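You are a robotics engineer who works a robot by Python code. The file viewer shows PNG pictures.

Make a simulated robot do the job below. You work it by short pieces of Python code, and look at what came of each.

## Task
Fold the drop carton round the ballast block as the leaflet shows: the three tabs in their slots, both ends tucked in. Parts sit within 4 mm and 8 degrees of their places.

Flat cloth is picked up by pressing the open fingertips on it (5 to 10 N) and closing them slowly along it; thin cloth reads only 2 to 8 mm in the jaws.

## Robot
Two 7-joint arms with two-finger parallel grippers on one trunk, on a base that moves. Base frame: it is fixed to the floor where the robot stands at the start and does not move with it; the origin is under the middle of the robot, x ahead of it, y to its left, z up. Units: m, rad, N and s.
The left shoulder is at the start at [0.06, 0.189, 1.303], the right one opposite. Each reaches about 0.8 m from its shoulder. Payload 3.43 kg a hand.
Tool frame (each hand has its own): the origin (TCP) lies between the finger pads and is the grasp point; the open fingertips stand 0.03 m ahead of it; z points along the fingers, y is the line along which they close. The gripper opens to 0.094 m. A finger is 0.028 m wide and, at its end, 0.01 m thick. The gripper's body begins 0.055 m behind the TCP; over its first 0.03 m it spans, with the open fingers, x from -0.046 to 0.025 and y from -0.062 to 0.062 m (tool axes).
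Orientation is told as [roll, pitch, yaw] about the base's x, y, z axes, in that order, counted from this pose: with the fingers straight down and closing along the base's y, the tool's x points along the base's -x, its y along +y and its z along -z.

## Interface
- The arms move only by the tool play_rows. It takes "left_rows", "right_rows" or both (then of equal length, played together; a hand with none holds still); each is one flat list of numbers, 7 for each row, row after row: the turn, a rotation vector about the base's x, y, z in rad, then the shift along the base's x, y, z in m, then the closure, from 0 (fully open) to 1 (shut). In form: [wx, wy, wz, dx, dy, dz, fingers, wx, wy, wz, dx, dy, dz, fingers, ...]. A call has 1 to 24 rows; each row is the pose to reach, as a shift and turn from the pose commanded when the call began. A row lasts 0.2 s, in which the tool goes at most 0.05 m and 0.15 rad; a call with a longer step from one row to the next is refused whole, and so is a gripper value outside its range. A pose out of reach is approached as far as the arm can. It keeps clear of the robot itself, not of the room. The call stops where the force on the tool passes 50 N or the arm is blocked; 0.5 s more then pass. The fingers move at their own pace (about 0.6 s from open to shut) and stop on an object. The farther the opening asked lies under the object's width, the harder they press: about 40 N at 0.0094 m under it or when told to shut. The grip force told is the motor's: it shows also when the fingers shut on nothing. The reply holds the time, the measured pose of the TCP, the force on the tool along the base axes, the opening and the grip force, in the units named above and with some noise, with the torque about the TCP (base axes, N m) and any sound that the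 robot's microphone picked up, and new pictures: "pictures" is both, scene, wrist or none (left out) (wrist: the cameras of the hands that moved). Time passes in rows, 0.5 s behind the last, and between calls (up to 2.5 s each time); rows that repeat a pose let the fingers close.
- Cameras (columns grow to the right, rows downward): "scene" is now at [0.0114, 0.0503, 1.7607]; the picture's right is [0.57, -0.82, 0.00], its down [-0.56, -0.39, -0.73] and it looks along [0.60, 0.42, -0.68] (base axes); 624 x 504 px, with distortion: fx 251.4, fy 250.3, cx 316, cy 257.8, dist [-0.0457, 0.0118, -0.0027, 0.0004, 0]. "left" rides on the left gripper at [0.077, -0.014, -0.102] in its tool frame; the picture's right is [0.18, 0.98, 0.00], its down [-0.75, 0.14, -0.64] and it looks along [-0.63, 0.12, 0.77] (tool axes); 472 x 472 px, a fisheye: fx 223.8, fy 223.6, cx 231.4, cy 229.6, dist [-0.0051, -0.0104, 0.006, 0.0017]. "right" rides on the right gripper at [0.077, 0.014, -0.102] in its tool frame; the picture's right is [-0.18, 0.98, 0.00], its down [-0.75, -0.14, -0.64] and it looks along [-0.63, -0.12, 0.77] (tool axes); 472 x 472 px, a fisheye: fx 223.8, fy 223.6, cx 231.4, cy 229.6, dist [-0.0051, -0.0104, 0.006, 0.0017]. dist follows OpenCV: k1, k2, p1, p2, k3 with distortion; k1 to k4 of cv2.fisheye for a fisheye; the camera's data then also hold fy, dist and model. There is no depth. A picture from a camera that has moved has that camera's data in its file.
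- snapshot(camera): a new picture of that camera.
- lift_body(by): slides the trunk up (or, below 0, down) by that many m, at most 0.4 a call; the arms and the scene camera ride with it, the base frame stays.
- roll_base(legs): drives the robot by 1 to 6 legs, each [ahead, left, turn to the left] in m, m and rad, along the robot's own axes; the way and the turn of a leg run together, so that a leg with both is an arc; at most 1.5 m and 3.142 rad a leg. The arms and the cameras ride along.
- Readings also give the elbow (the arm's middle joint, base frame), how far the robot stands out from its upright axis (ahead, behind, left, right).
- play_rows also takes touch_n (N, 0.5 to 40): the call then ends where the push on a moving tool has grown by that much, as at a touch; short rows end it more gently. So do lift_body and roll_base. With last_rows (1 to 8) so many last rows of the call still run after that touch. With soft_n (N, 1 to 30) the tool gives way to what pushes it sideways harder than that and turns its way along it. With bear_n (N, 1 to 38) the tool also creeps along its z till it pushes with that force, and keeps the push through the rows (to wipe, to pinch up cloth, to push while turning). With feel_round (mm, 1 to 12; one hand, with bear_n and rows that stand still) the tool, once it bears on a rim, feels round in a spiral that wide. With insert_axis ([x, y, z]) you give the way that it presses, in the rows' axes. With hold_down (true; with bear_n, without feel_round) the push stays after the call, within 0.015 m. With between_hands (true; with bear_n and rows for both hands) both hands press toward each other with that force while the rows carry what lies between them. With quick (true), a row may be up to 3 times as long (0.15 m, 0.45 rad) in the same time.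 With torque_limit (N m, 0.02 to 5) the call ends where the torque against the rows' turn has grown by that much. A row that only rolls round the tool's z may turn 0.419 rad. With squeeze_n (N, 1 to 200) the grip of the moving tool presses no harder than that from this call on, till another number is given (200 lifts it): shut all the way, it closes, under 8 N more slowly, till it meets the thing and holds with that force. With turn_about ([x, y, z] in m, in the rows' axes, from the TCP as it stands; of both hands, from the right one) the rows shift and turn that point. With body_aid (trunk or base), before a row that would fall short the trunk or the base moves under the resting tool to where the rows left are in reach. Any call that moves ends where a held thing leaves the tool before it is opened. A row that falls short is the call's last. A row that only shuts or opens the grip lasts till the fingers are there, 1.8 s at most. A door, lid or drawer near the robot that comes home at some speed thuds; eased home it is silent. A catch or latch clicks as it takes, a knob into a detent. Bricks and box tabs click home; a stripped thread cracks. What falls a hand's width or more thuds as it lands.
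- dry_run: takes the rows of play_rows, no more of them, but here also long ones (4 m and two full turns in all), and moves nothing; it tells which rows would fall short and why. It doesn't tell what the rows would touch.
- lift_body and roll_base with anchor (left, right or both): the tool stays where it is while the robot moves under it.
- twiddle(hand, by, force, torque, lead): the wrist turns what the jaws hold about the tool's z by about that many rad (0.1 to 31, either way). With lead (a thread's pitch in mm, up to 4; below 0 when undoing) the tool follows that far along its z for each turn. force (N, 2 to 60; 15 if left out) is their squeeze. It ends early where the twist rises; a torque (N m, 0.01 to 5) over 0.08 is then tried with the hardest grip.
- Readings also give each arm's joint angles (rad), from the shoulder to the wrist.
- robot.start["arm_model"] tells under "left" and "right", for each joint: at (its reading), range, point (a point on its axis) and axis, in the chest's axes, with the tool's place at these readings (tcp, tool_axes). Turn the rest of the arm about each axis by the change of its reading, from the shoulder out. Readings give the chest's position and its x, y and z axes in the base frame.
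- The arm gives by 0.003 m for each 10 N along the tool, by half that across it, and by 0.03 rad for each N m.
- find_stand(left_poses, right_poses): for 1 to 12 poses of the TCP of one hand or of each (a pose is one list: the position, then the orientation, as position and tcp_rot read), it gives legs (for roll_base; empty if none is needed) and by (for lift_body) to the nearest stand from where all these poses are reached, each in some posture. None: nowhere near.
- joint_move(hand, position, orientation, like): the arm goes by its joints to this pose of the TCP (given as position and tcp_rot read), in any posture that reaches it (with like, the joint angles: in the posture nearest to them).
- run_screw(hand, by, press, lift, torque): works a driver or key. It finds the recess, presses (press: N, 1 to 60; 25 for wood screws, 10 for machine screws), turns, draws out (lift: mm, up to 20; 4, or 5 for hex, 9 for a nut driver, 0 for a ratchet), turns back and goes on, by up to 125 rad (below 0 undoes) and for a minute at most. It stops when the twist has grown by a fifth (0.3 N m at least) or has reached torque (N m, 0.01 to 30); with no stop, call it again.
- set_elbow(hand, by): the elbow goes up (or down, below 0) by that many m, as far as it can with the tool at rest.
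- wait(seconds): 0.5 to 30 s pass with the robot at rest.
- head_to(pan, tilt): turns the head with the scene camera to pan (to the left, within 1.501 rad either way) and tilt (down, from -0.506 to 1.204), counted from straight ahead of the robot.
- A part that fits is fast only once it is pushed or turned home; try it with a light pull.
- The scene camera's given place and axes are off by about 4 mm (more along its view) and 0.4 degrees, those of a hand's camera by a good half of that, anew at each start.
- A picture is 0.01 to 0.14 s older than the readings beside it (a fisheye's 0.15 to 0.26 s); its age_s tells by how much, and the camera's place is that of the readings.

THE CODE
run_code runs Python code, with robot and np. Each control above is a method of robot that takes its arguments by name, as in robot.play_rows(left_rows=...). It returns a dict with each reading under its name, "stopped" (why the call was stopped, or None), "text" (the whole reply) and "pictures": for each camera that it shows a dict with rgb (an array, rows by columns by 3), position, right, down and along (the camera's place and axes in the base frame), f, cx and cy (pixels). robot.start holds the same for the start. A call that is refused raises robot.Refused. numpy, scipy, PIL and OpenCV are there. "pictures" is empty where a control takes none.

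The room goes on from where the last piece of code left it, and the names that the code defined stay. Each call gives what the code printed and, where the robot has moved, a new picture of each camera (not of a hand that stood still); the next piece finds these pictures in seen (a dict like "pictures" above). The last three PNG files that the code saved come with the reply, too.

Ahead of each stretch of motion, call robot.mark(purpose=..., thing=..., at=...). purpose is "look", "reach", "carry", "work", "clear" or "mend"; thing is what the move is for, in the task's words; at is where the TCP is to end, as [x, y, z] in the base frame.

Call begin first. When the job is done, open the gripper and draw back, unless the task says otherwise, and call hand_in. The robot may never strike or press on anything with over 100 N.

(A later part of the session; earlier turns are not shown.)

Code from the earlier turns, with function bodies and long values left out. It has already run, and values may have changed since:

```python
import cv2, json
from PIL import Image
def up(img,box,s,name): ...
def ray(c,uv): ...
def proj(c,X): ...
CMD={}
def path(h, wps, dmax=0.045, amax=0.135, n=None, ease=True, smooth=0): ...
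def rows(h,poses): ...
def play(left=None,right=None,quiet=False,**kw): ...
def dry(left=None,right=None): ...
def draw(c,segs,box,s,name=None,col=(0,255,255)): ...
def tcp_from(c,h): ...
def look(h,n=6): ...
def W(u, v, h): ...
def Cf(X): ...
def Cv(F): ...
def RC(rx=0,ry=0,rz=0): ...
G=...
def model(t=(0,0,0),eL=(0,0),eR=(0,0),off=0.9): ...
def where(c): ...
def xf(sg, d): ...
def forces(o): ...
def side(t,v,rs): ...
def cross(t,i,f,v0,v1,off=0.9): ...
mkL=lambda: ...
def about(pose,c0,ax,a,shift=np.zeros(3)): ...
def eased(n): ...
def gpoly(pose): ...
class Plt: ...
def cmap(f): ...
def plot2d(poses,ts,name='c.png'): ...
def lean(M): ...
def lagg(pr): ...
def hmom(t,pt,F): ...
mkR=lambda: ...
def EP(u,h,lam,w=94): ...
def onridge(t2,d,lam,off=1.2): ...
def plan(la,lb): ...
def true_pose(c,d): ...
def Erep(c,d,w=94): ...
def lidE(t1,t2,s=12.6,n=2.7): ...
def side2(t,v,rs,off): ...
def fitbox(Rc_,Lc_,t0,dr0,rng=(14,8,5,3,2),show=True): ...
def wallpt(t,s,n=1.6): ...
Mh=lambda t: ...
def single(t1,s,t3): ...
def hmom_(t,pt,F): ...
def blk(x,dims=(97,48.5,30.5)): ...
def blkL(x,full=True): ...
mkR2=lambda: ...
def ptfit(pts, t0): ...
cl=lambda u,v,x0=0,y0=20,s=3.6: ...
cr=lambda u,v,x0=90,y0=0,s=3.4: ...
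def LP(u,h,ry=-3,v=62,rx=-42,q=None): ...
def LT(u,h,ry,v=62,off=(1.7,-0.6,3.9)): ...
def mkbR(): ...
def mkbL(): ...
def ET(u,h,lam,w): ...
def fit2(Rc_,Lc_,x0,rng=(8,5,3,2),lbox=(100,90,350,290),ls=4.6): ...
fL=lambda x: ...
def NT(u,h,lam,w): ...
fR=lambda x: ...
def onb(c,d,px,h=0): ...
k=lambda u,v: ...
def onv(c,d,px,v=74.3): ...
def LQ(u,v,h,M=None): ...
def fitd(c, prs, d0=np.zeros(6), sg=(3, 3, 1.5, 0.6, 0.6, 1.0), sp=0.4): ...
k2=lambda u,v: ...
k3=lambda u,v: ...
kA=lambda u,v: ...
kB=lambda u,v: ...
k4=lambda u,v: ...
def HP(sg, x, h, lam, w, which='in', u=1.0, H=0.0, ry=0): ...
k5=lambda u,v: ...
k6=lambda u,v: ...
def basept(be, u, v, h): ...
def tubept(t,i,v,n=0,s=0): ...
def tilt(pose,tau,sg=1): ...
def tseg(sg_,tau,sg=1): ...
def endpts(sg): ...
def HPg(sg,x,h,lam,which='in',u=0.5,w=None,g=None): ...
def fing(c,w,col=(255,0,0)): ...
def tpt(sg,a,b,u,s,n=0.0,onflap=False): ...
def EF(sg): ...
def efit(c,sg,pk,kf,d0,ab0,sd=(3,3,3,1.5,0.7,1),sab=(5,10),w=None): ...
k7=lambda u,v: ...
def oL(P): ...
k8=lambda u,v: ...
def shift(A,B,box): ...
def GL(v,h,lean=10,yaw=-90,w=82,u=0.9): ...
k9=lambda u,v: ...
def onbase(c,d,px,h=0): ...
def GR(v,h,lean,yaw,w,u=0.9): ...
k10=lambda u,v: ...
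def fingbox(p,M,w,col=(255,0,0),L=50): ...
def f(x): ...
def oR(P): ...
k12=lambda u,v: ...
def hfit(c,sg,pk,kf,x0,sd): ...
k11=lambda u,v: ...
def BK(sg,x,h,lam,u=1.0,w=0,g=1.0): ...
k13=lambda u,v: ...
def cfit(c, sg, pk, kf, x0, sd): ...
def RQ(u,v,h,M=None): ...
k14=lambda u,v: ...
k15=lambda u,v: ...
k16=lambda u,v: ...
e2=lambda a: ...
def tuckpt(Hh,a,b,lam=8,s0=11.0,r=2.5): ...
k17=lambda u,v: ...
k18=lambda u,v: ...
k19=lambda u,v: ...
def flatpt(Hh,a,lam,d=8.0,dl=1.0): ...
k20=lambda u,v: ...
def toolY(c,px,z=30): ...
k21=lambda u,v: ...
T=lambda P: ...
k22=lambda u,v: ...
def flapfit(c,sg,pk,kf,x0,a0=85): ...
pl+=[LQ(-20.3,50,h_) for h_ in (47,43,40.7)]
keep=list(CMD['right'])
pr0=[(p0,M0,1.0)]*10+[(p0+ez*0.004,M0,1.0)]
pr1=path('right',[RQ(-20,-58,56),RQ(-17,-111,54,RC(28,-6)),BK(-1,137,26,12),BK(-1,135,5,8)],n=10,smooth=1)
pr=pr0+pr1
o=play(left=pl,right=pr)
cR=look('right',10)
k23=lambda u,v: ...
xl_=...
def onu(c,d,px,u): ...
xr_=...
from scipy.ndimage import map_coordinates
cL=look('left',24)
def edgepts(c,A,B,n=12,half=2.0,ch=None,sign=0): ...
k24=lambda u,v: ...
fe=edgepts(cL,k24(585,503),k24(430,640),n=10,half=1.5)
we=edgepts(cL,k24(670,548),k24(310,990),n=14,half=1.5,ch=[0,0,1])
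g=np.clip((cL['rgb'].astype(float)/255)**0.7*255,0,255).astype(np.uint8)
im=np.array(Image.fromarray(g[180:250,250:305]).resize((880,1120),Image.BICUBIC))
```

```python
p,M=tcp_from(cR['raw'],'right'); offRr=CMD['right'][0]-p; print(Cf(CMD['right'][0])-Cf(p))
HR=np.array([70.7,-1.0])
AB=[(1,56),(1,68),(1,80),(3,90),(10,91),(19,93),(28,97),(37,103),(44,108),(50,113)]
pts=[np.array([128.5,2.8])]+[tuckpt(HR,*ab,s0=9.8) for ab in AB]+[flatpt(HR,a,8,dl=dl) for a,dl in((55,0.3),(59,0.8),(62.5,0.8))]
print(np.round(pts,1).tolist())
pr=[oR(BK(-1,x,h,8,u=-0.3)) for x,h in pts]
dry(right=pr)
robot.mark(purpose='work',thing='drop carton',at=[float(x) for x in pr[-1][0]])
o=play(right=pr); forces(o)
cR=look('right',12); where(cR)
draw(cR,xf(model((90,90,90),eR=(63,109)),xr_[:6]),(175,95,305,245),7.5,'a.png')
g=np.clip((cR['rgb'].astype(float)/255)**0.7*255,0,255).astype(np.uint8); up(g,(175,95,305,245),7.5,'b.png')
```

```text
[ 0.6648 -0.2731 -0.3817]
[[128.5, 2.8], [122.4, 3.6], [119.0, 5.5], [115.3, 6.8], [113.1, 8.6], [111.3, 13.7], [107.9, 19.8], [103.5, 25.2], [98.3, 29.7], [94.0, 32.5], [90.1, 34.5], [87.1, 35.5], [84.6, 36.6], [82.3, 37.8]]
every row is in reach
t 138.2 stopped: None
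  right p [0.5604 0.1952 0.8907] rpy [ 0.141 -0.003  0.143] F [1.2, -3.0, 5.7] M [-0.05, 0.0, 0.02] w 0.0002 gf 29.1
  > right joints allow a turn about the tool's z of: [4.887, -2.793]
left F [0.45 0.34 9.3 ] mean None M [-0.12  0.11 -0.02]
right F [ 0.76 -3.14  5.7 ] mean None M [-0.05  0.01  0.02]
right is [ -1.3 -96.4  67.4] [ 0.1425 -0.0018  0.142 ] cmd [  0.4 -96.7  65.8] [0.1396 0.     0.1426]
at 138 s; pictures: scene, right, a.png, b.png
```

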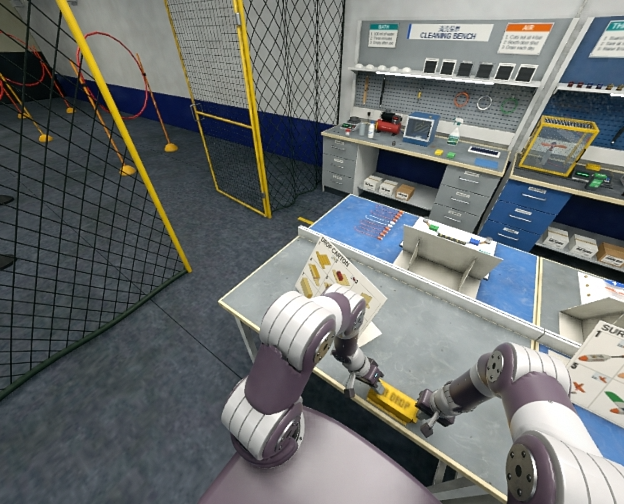

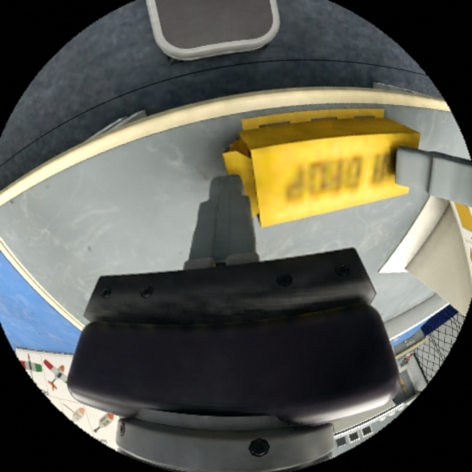

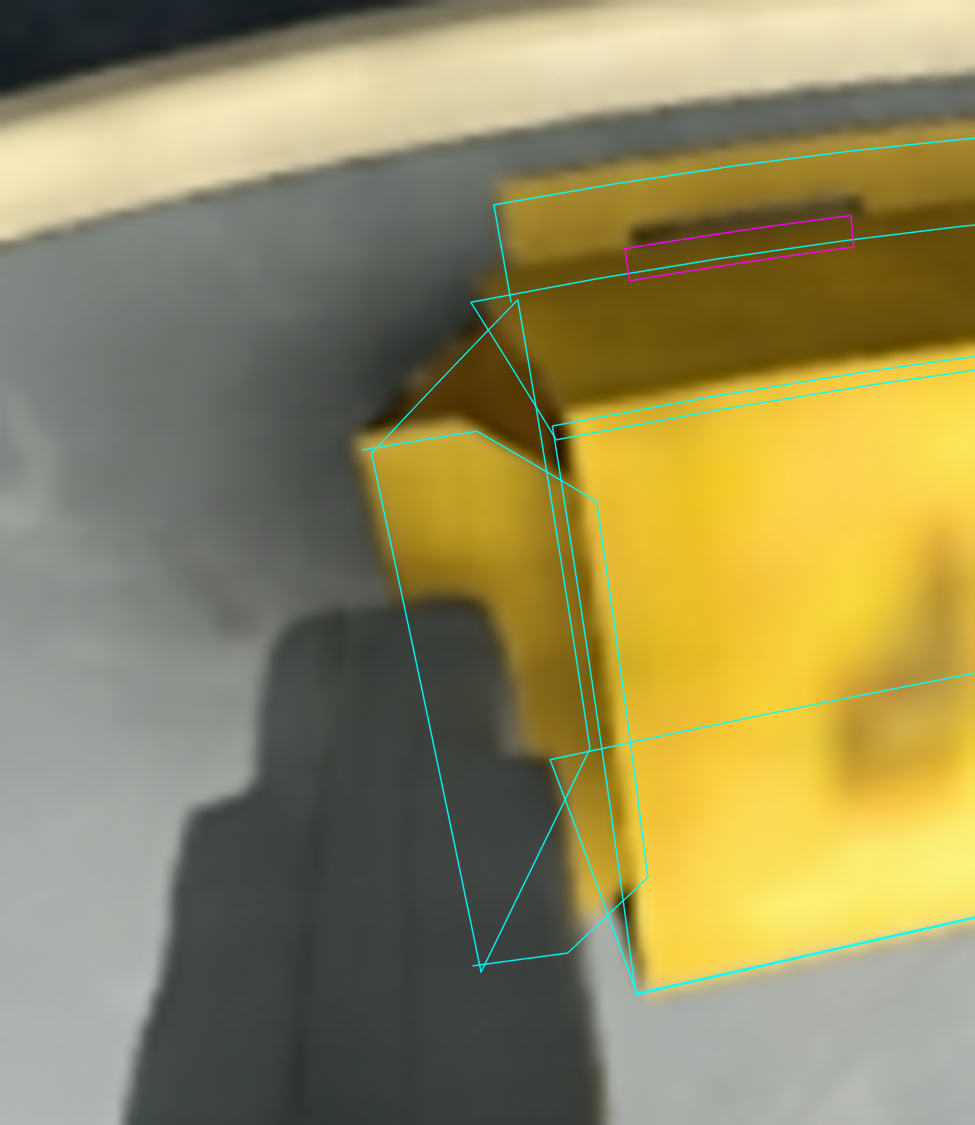

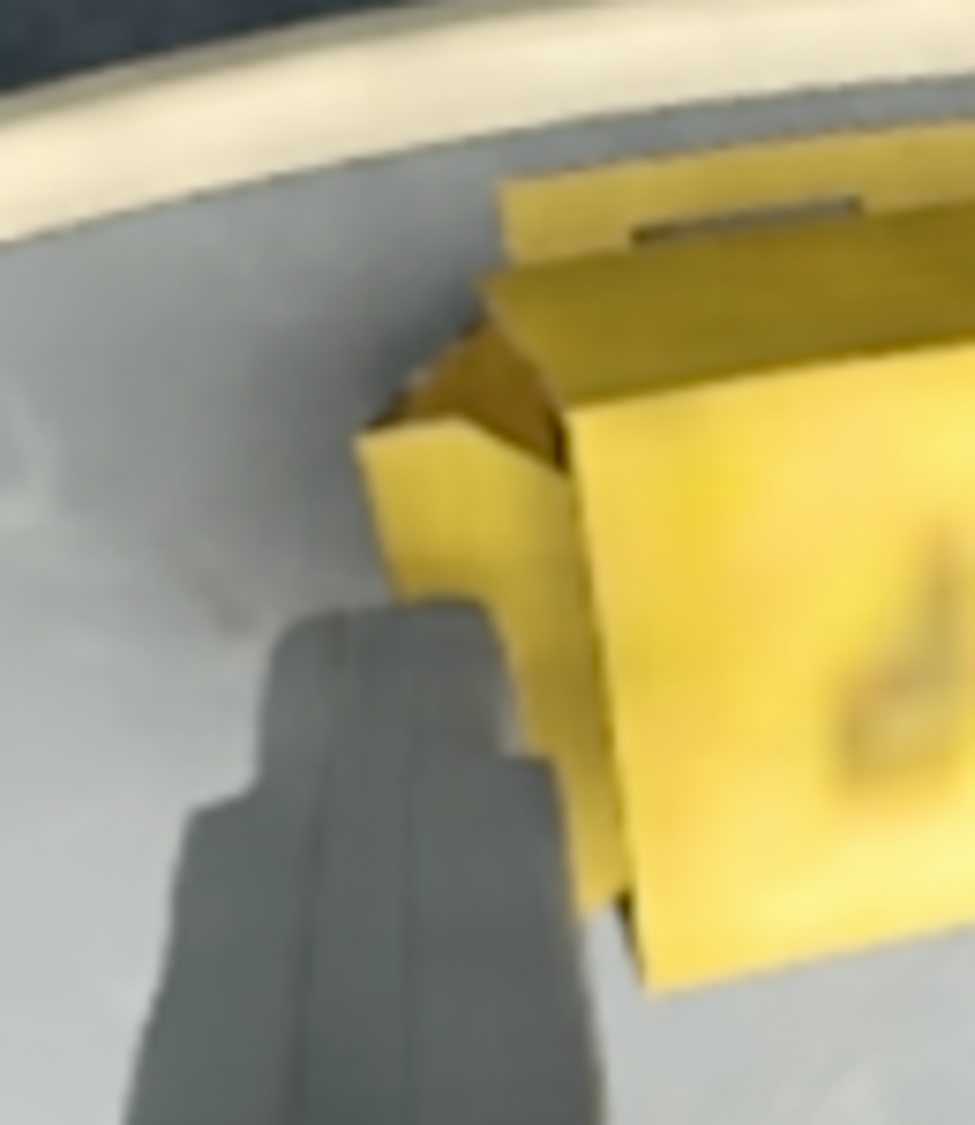

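```python
k25=lambda u,v:cl(u,v,175,95,7.5)
xr_=cfit(cR,-1,dict(lipN=(497,185),s1=(630,246),s2=(862,215),foot=(478,278),ridge=(568,413),back=(645,997),c1=(362,437),t1=(462,418)),k25,[-3,0,0,0,0,0,0.6,0.5,0,62,110],[3,3,1.2,0.5,0.5,1,1.5,0.5,1,10,3])
p,M=tcp_from(cR['raw'],'right')
print('crease',toolY(cR,[k25(354,440),k25(395,598)]),'lid edge',toolY(cR,[k25(568,415),k25(608,700)],z=22))
print('lid edge low',Cf(xf([(W(1,-74.4,44.1),)*2],xr_[:6])[0][0]).round(1))
print(robot.dry_run(right_rows=rows('right',[BK(-1,77,44,l) for l in (20,35,50,53)]))['text'][:400])
```

```text
d [-3.3  0.4 -0.   0.5  0.4 -0. ] walls [ 0.4  0.6 -0.3] a,b [ 60.7 109.7] res [ 0.4  0.2  0.4  0.1 -0.6 -0.1 -0.4  0.   0.  -0.   0.2  0.1 -1.  -0.3  1.   0.1]
hinge,back,ridge,foot [[31.3, -0.5], [32.3, 45.2], [-29.1, 46.4], [-28.8, 1.2]]
tip [ -2.1 -72.6  39.4] crease [ -2.1 -90.8  35.1] hinge [ -2.3 -69.8  -1.6]
finger back edge [ -1.3 -82.1  39.2]
crease [[29.4  1.2 30. ]
 [14.4  1.8 30. ]] lid edge [[31.5 18.5 22. ]
 [ 5.8 18.4 22. ]]
lid edge low [ -2.  -74.4  43.4]
every row is in reach
at 138 s; pictures: scene
```

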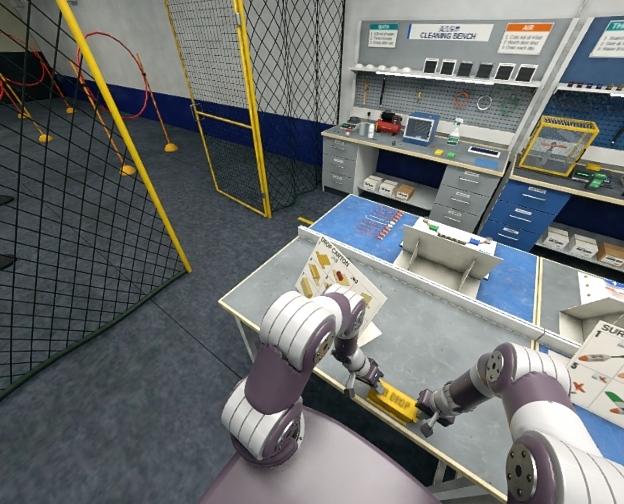

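```python
offRr=CMD['right'][0]-p; print(Cf(CMD['right'][0])-Cf(p))
Hh=np.array([69.8,-1.2]); K0=np.array([82.1,39.2])+8.4*e2(-8.2); Rk=np.linalg.norm(K0-Hh); a0=np.degrees(np.arctan2(*(K0-Hh)[::-1])); print(K0,Rk,a0)
seq=[]
for x in eased(11):
    lam=8.2+(53-8.2)*x; a=np.interp(lam,[8.2,9.2,12,16,25,35,45,53],[a0,64.5,66.5,67.8,69.8,72,75,76.5])
    K=Hh+(Rk-0.3*np.sin(np.pi*x))*e2(a); seq.append((*(K+8.4*e2(180-lam)),lam))
print(np.round(seq,1).tolist())
pr=[oR(BK(-1,x,h,l,u=-1.5)) for x,h,l in seq]
dry(right=pr)
robot.mark(purpose='work',thing='drop carton',at=[float(x) for x in pr[-1][0]])
o=play(right=pr); forces(o)
cR=look('right',12); where(cR)
g=np.clip((cR['rgb'].astype(float)/255)**0.7*255,0,255).astype(np.uint8); up(g,(150,85,300,245),7,'b.png')
```

```text
[ 1.7076 -0.2947 -1.6566]
[90.4141 38.0019] 44.291446696514456 62.262599876053
[[80.6, 40.1, 9.2], [79.2, 41.1, 12.1], [78.3, 42.2, 17.0], [77.7, 43.2, 22.5], [77.1, 44.2, 27.9], [76.6, 45.2, 33.3], [76.0, 46.2, 38.7], [75.4, 47.2, 44.2], [75.2, 48.0, 49.1], [75.1, 48.4, 52.0], [75.1, 48.6, 53.0]]
every row is in reach
t 140.8 stopped: None
  right p [0.5618 0.1855 0.8802] rpy [ 0.934 -0.003  0.143] F [0.5, -3.1, 5.8] M [0.08, 0.07, 0.05] w 0.0002 gf 28.9
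  > right joints allow a turn about the tool's z of: [4.538, -1.571]
left F [0.47 1.85 9.7 ] mean None M [-0.06  0.1  -0.02]
right F [ 0.05 -3.14  5.8 ] mean None M [0.09 0.06 0.05]
right is [   0.2 -105.7   58. ] [ 0.934  -0.0008  0.1436] cmd [   0.2 -105.4   57. ] [0.925  0.     0.1426]
at 141 s; pictures: scene, right, b.png
```

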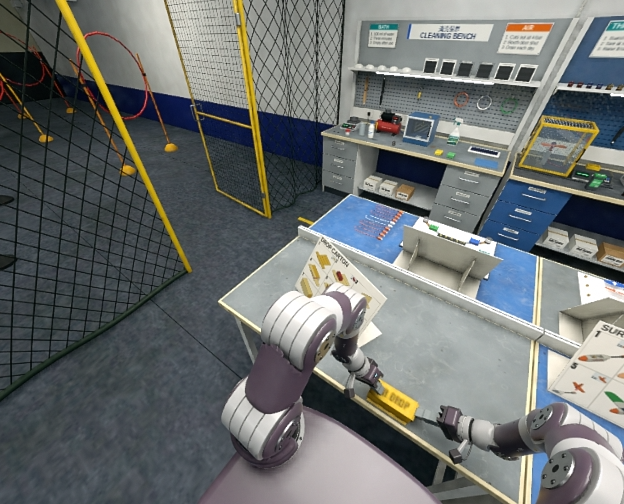

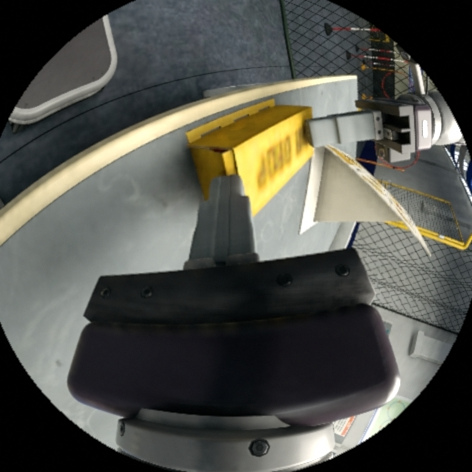

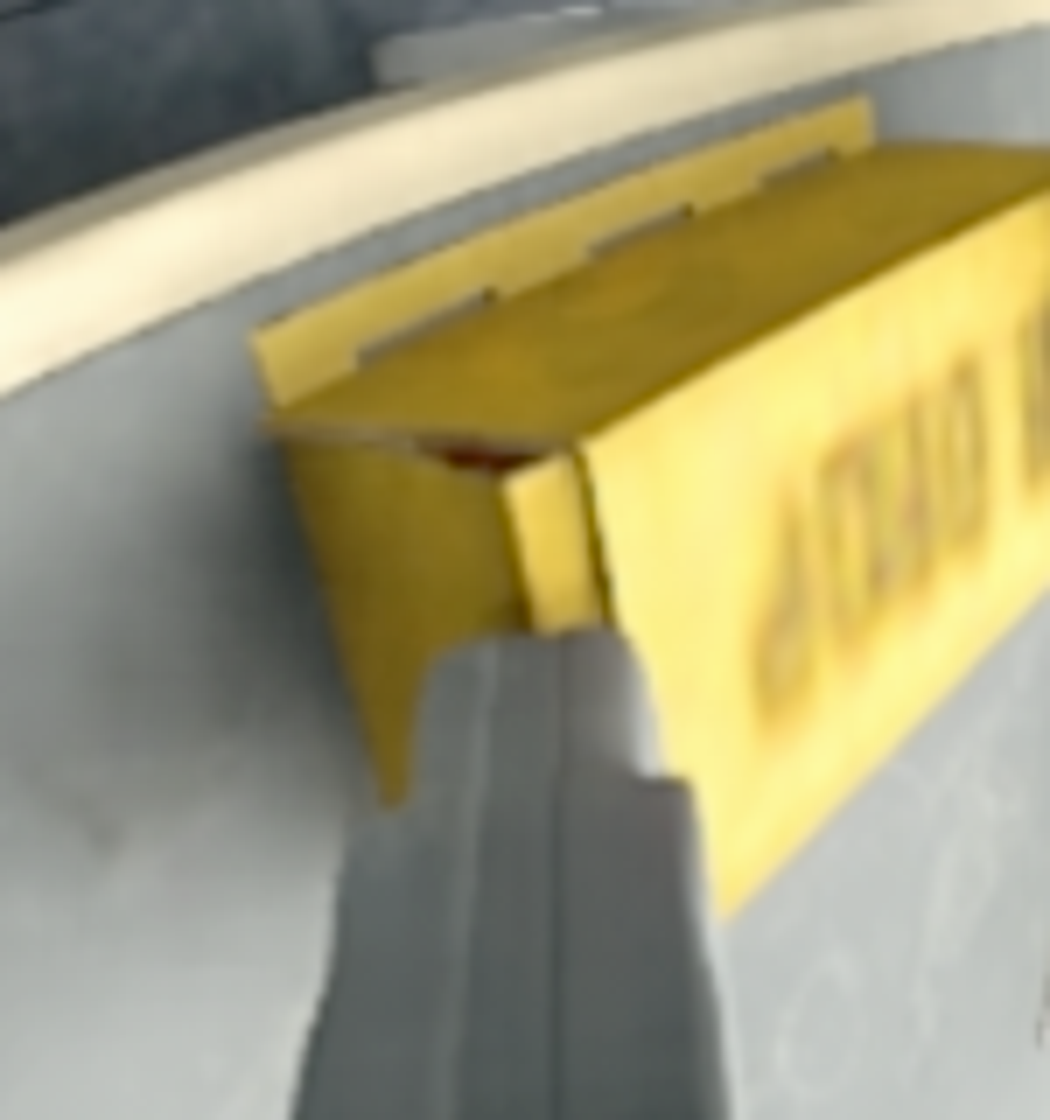

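```python
pk=dict(lipN=(252,335),lipF=(868,95),s1=(357,368),s2=(495,298),s3=(588,255),foot=(265,420),ridge=(580,445),back=(722,920),k1=(502,483))
xf_=flapfit(cR,-1,pk,k22,xr_[:6],a0=78)
T=lambda P,x:Cf(xf([(W(*P),)*2],x[:6])[0][0]).round(1)
print('hinge',T((1,-70.2,-0.9),xf_),'crease',T(tpt(-1,xf_[6],176-xf_[6],1,0,0),xf_),'lid edge',T((1,-74.3,46),xf_))
p,M=tcp_from(cR['raw'],'right'); print('finger edge',Cf(p+M@np.array([0,10,30])*1e-3).round(1))
print(offRr*1e3, Cv(offRr)*1e3)
print(Cf(BK(-1,75.4,46.9,53,u=0.2)[0]),Cf(CMD['right'][0]))
up(cR['rgb'],(150,85,300,245),7,'a.png')
```

```text
d [-1.1  7.4 -2.6  1.1 -2.2  1.7] a 75.0 sd 0.5 shear 0.3 res [ 2.2  0.9 -1.6 -1.8  1.  -0.4  0.1 -0.3 -0.1 -0.6  0.7  1.6  0.7 -1.8 -3.1  3.  -0.4 -0.9]
hinge [  2.  -62.7  -4.8] crease [  0.8 -74.4  35.9] lid edge [  0.3 -67.7  42. ]
finger edge [  0.1 -75.6  48.2]
[ 1.7321 -0.049  -1.6566] [ 0. -0. -0.]
[   0.2    -105.3772   56.9681] [   0.2076 -105.3563   56.9877]
at 141 s; pictures: a.png
```

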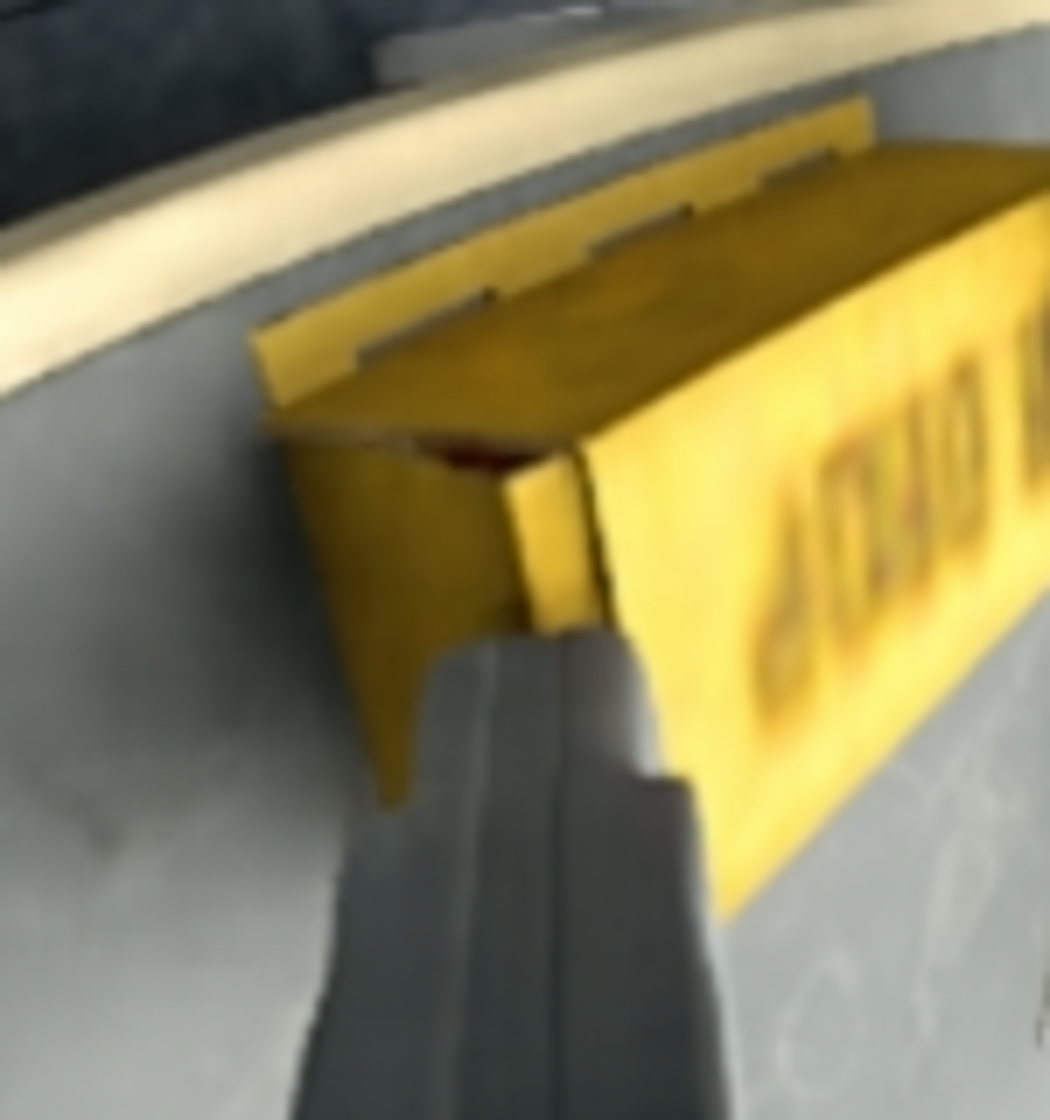

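```python
print(k22(0,0),k22(1050,1120), cl(0,0,150,85,7))
cR=look('right',8)
k23=lambda u,v:cl(u,v,150,85,7)
for n,P in dict(lipN=(-37.8,-70.2,0),lipF=(-37.8,70.2,0),s1=(-29.5,-57.5,0),s2=(-29.5,-32.5,0),s3=(-29.5,-12.5,0),foot=(-28.3,-74.5,0.8),ridge=(-28.9,-74.5,46.2),back=(32.5,-74.5,45.6),k1=tpt(-1,78,98,-27,-0.5,-1)).items():
    q=proj(cR,xf([(W(*P),)*2],xr_[:6])[0][0])[0]; print(n,((q-[150,85]+.5)*7-.5).round(0),pk[n])
up(cR['rgb'],(150,85,300,245),7,'a.png')
```

```text
[149.5714  84.5714] [299.5714 244.5714] [149.5714  84.5714]
lipN [249. 322.] (252, 335)
lipF [860.  86.] (868, 95)
s1 [348. 352.] (357, 368)
s2 [486. 287.] (495, 298)
s3 [581. 244.] (588, 255)
foot [248. 417.] (265, 420)
ridge [585. 430.] (580, 445)
back [674. 966.] (722, 920)
k1 [512. 467.] (502, 483)
at 141 s; pictures: a.png
```

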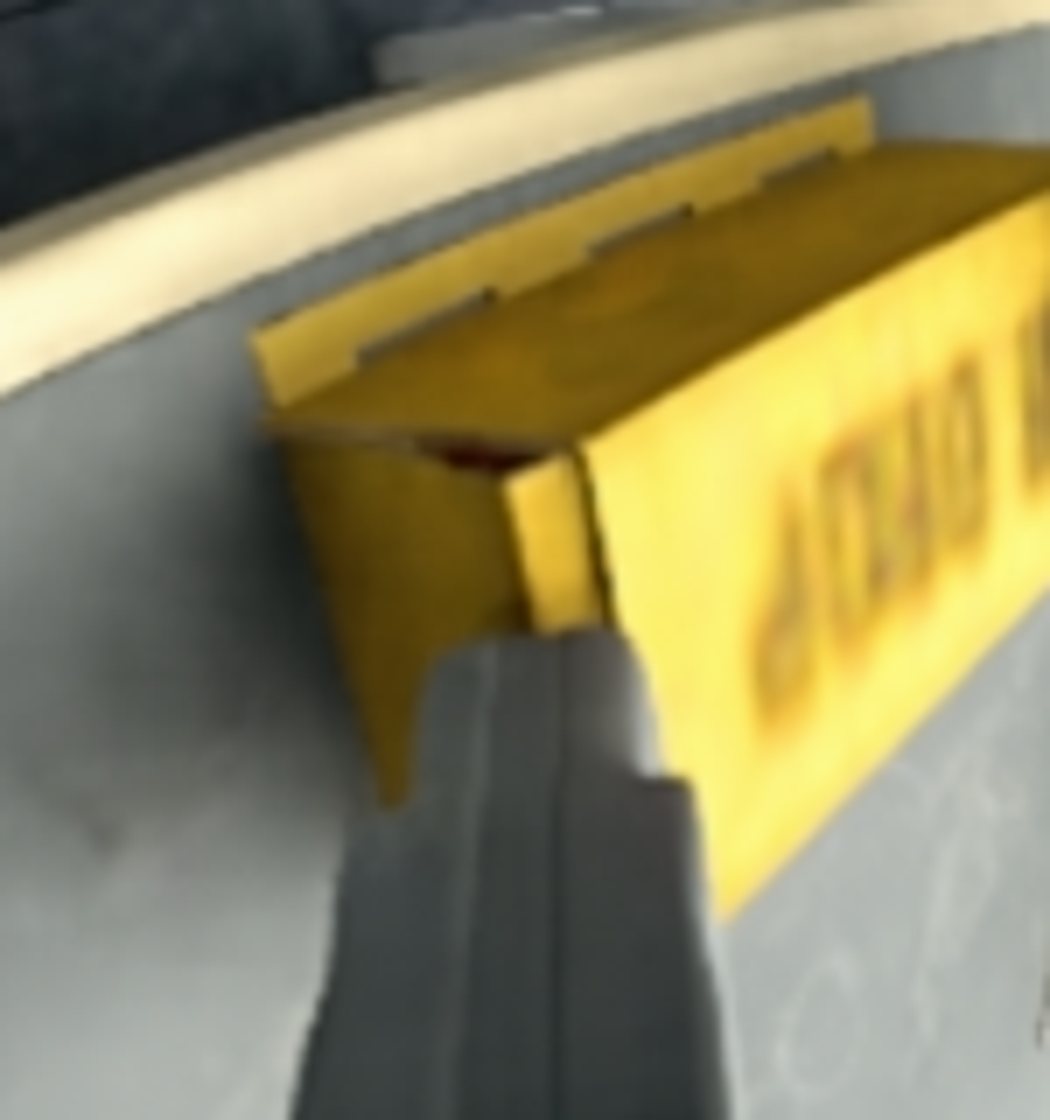

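```python
pk=dict(lipN=(252,335),lipF=(868,95),s1=(357,366),s2=(495,298),s3=(588,255),foot=(262,424),ridge=(580,445),k1=(502,483))
xf_=flapfit(cR,-1,pk,k23,xr_[:6],a0=78)
print('hinge',T((1,-70.2,-0.9),xf_),'crease',T(tpt(-1,xf_[6],176-xf_[6],1,0,0),xf_),'crease out',T(tpt(-1,xf_[6],176-xf_[6],1,-0.5,-1),xf_),'lid edge',T((1,-74.3,46),xf_))
p,M=tcp_from(cR['raw'],'right'); print('finger edge',Cf(p+M@np.array([0,10,30])*1e-3).round(1))
draw(cR,xf(model((90,90,90),(94,82),(xf_[6],176-xf_[6])),xf_[:6]),(150,85,300,245),7,'a.png');
```

```text
d [-1.1  2.8 -0.8  1.3  0.1  0.1] a 76.7 sd 0.5 shear 0.1 res [ 0.9 -0.1 -0.   0.  -0.2 -0.4 -0.3 -0.1  0.   0.  -0.8  0.5  0.3 -0.1  0.   0. ]
hinge [ -0.1 -67.4  -3.3] crease [  0.  -78.1  37.6] crease out [  0.  -78.7  38.6] lid edge [  0.  -72.6  43.5]
finger edge [  0.1 -75.6  48.2]
at 141 s; pictures: a.png
```

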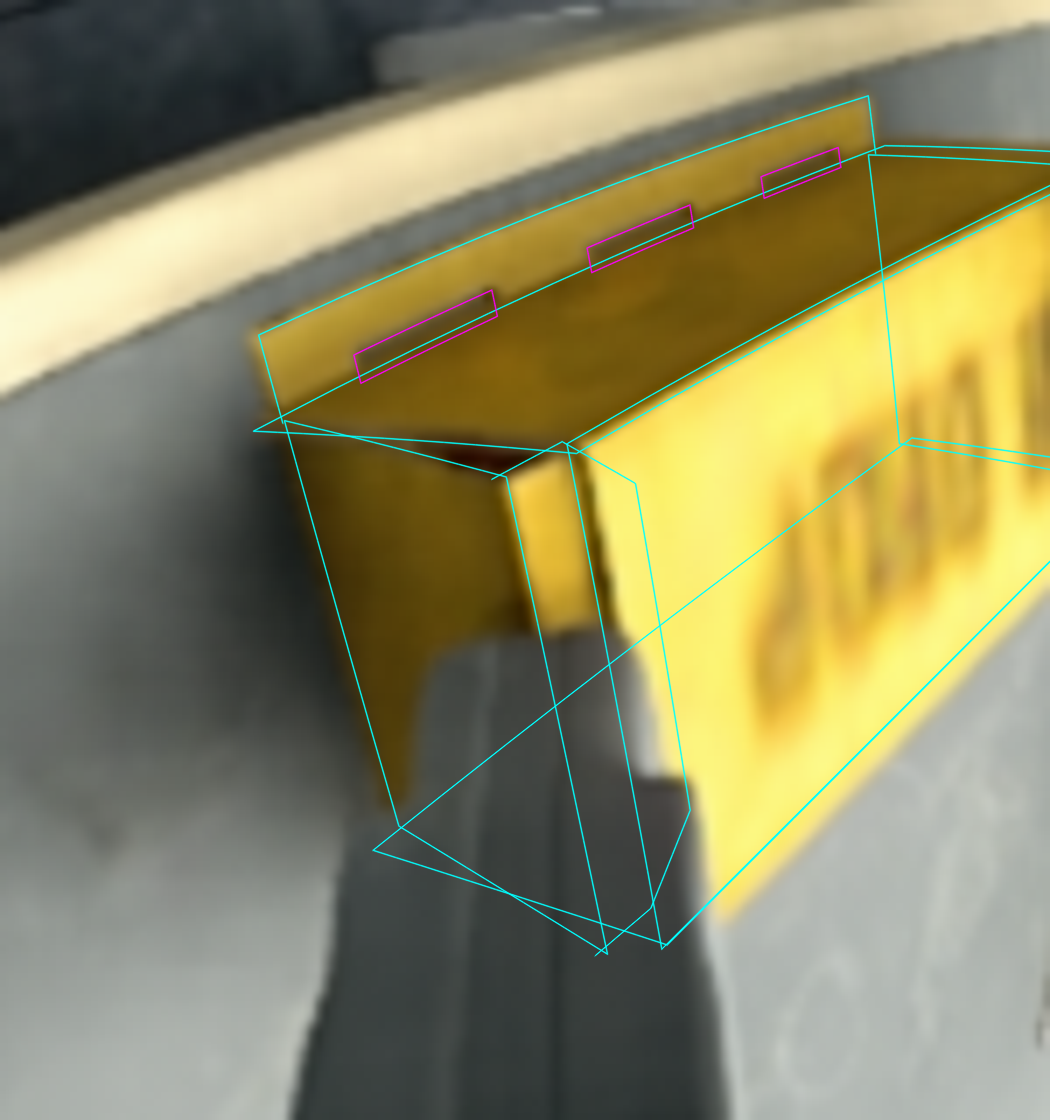

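```python
pts=[(77.2,47.0),(79.8,43.4),(82.4,39.8),(82.5,36.5),(81.0,33.8),(78.2,32.7),(76.0,32.4),(74.6,32.4)]
lam=[53,52.6,52,51.4,50.8,50.3,50,50]
R_=[BK(-1,x,h,l,u=0.2) for (x,h),l in zip(pts,lam)]
robot.mark(purpose="work",thing="drop carton",at=[float(v) for v in R_[-1][0]])
o=play(right=R_,touch_n=9); forces(o)
cR=look('right',6); up(cR['rgb'],(150,85,300,245),7,'a.png')
p,M=tcp_from(cR['raw'],'right'); print('finger edge',Cf(p+M@np.array([0,10,30])*1e-3).round(1))
```

```text
t 142.9 stopped: None
  right p [0.562  0.1872 0.8668] rpy [0.877 0.002 0.141] F [1.4, -4.1, 2.7] M [0.06, -0.01, -0.02] w 0.0002 gf 29.0
  > right joints allow a turn about the tool's z of: [4.538, -1.745]
left F [-0.71  1.41 10.  ] mean None M [-0.04  0.1   0.  ]
right F [ 0.8  -4.26  2.7 ] mean None M [ 0.06 -0.02 -0.02]
finger edge [  0.3 -75.8  30.8]
at 143 s; pictures: scene, right, a.png
```

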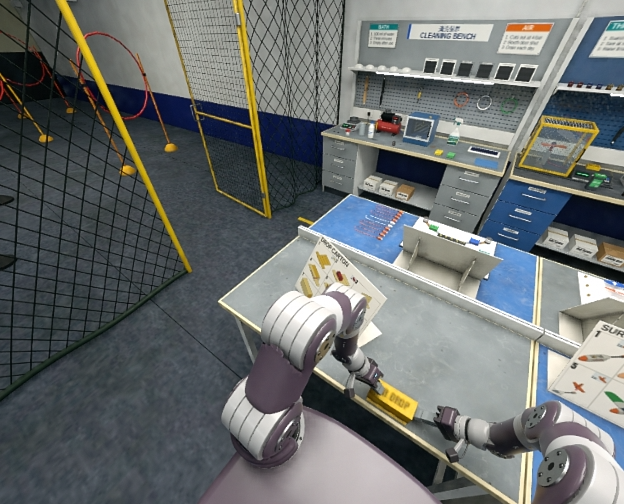

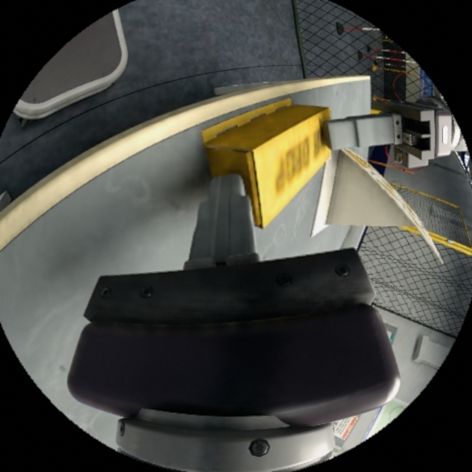

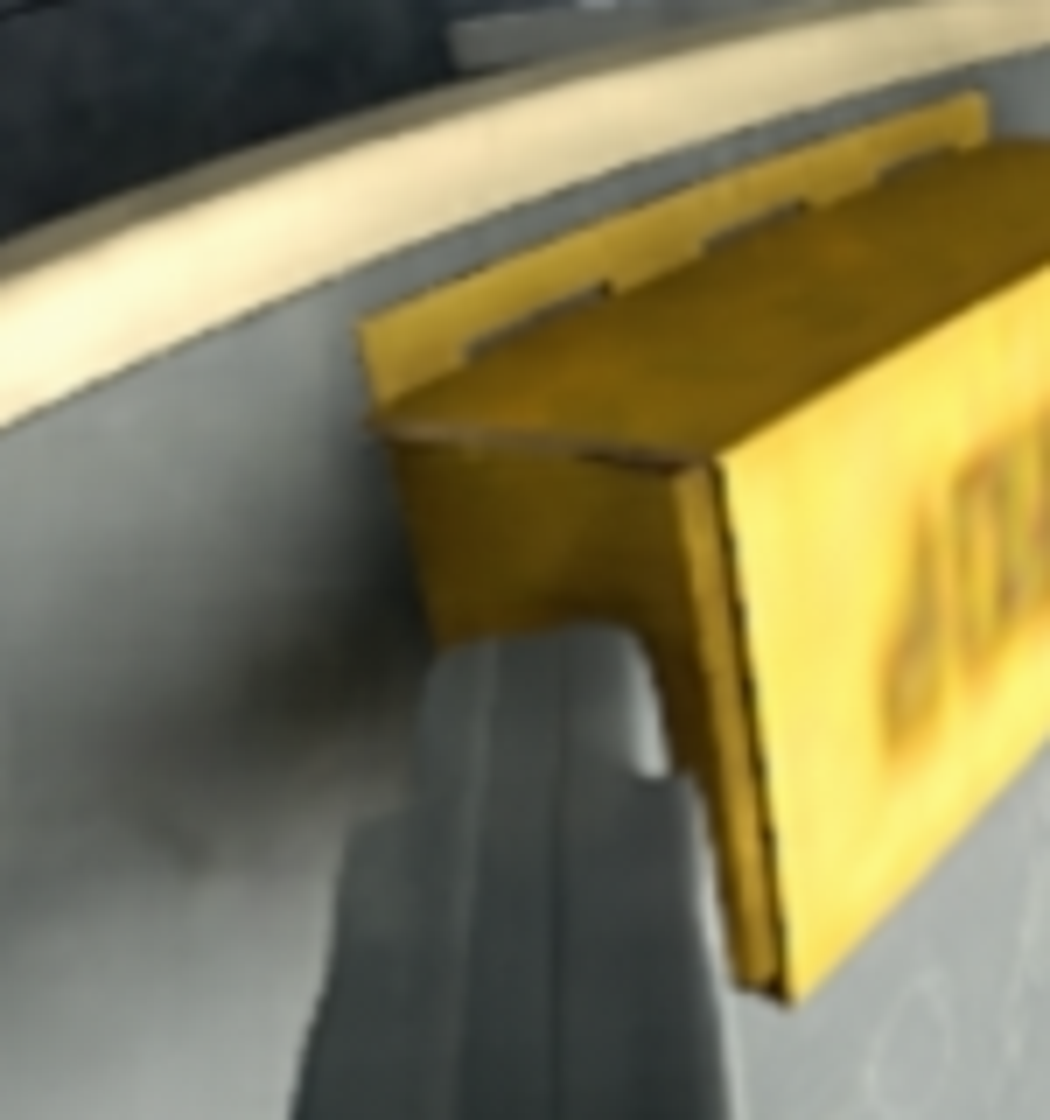

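```python
pk=dict(lipN=(358,328),lipF=(985,90),s1=(465,352),s2=(610,283),s3=(703,243),foot=(368,424),ridge=(718,460),back=(795,1005),k1=(673,477),k2=(742,985))
xf_=flapfit(cR,-1,pk,k23,xr_[:6],a0=82)
print('hinge',T((1,-70.2,-0.9),xf_),'crease',T(tpt(-1,xf_[6],176-xf_[6],1,0,0),xf_),'crease out',T(tpt(-1,xf_[6],176-xf_[6],1,-0.5,-1),xf_),'lid edge',T((1,-74.3,46),xf_))
draw(cR,xf(model((90,90,90),(94,82),(xf_[6],176-xf_[6])),xf_[:6]),(150,85,300,245),7,'a.png');
print(G)
```

```text
d [-1.9  1.5 -3.3  0.7  0.3  0.2] a 81.8 sd 0.4 shear 0.3 res [ 0.9 -0.7  0.1 -0.6  0.   0.5 -0.3  0.8  0.3  0.4 -1.  -0.2  0.7 -0.3 -0.5  0.4 -0.6  0.3  0.7 -0.4]
hinge [ -0.7 -68.7  -5. ] crease [ -0.4 -75.2  36.7] crease out [ -0.4 -75.8  37.7] lid edge [ -0.4 -73.3  41.8]
{'u1': 30.5, 'L1': 46.0, 'L2': 59.2, 'L3': 45.3, 'tab': 2.0, 'hw': 74.3, 'vb': 70.2, 'Lf': 42.3, 'Lt': 18.7, 'uf0': -27.0, 'uf1': 29.0, 'ul': -37.8, 'us': -28.8, 'hz': -0.9}
at 143 s; pictures: a.png
```

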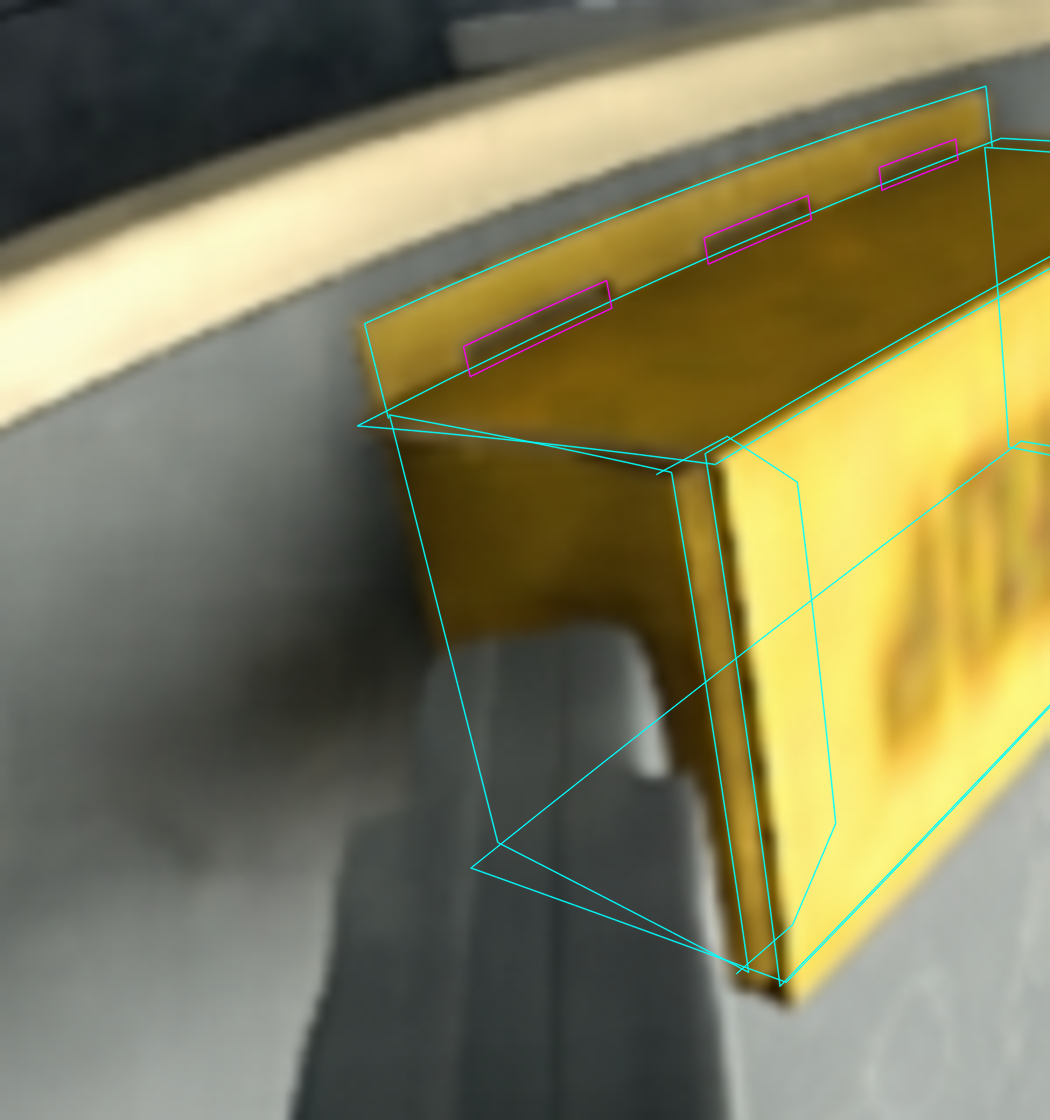

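```python
R_=[BK(-1,x,32.5,50,u=0.2) for x in (73.4,72.0,70.9,70.6)]
robot.mark(purpose="work",thing="drop carton",at=[float(v) for v in R_[-1][0]])
o=play(right=R_,touch_n=9); forces(o)
cR=look('right',8); up(cR['rgb'],(160,85,310,245),7,'a.png'); k24=lambda u,v:cl(u,v,160,85,7)
p,M=tcp_from(cR['raw'],'right'); print('finger edge',Cf(p+M@np.array([0,10,30])*1e-3).round(1))
print(o['text'][-600:])
```

```text
t 143.9 stopped: None
  right p [0.5618 0.1908 0.8664] rpy [0.877 0.002 0.141] F [0.5, -4.2, 2.1] M [0.03, -0.05, 0.0] w 0.0002 gf 28.7
  > right joints allow a turn about the tool's z of: [4.538, -1.745]
left F [-1.38  1.61  9.1 ] mean None M [-0.06  0.06  0.01]
right F [-0.1  -4.23  2.1 ] mean None M [ 0.02 -0.05  0.  ]
finger edge [  0.9 -73.6  32.1]
rot: [0.877, 0.002, 0.141]
right_force: [0.5, -4.2, 2.1]
right_moment: [0.03, -0.05, 0.0]
right_width: 0.0002
right_gripper_force: 28.7
right_joint angles: [0.206, 1.15, 0.888, 0.984, 1.262, 0.909, -1.422]
right_elbow: [0.5184, 0.039, 1.2611]
right joints allow a turn about the tool's z of: [4.538, -1.745]
trunk travel left (down, up): [-0.87, 0.12]
robot x, y, heading: [0.1611, 0.2374, 0.132]
stands out: [0.437, 0.264, 0.257, 0.312]
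chest position: [0.1631, 0.2387, 1.2994]
chest axes: [[0.9913, 0.1317, -0.0011], [-0.1317, 0.9913, 0.0005], [0.0011, -0.0003, 1.0]]
head pan, tilt: [0.613, 0.747]
at 144 s; pictures: scene, right, a.png
```

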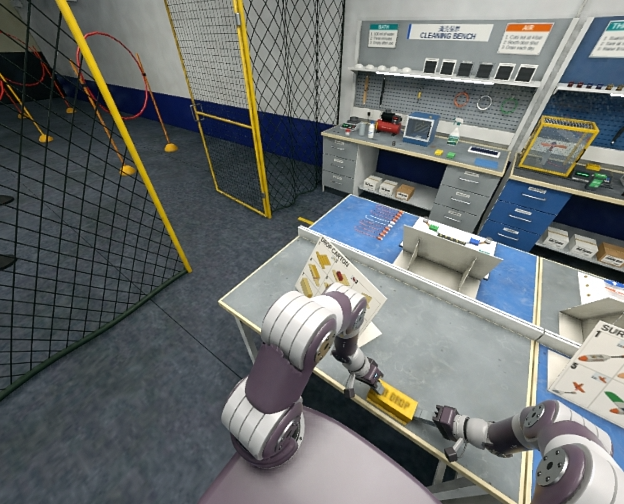

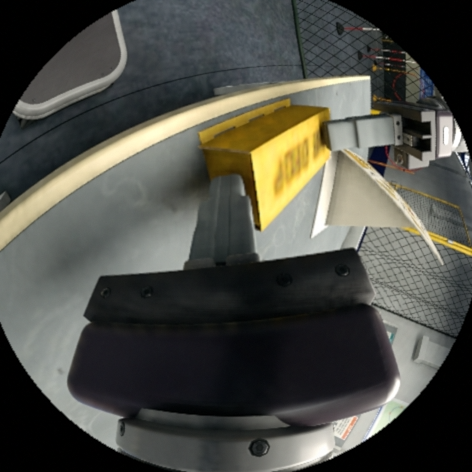

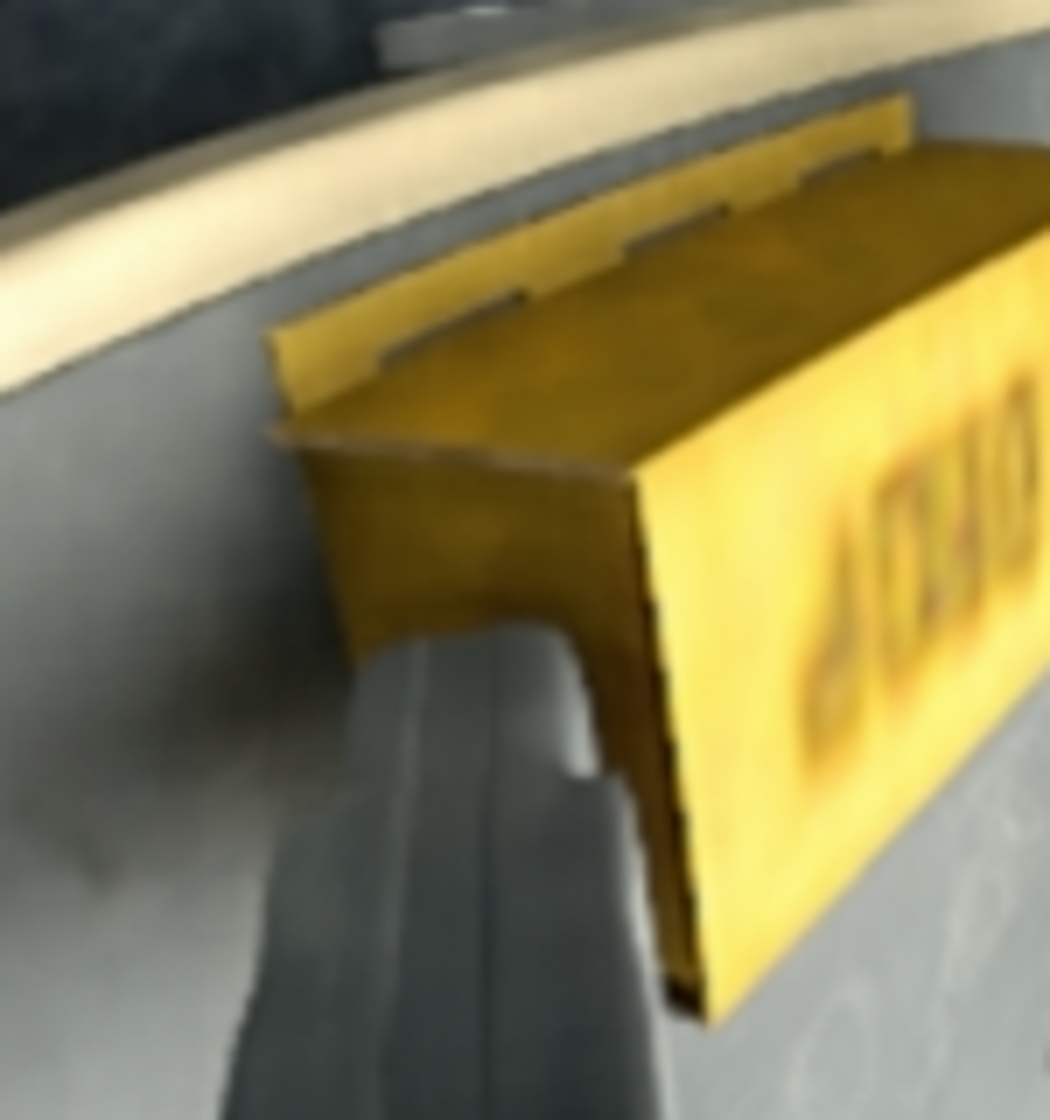

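```python
cR=look('right',14)
im=cR['rgb'].astype(float); g=np.clip((im/255)**0.55*255*1.15-20,0,255).astype(np.uint8)
up(g,(190,130,280,245),10,'a.png'); k25=lambda u,v:cl(u,v,190,130,10)
up(cR['rgb'],(160,85,310,245),7,'b.png')
p,M=tcp_from(cR['raw'],'right'); print('finger edge',Cf(p+M@np.array([0,10,30])*1e-3).round(1))
```

```text
finger edge [  0.9 -73.6  32.1]
at 144 s; pictures: a.png, b.png
```

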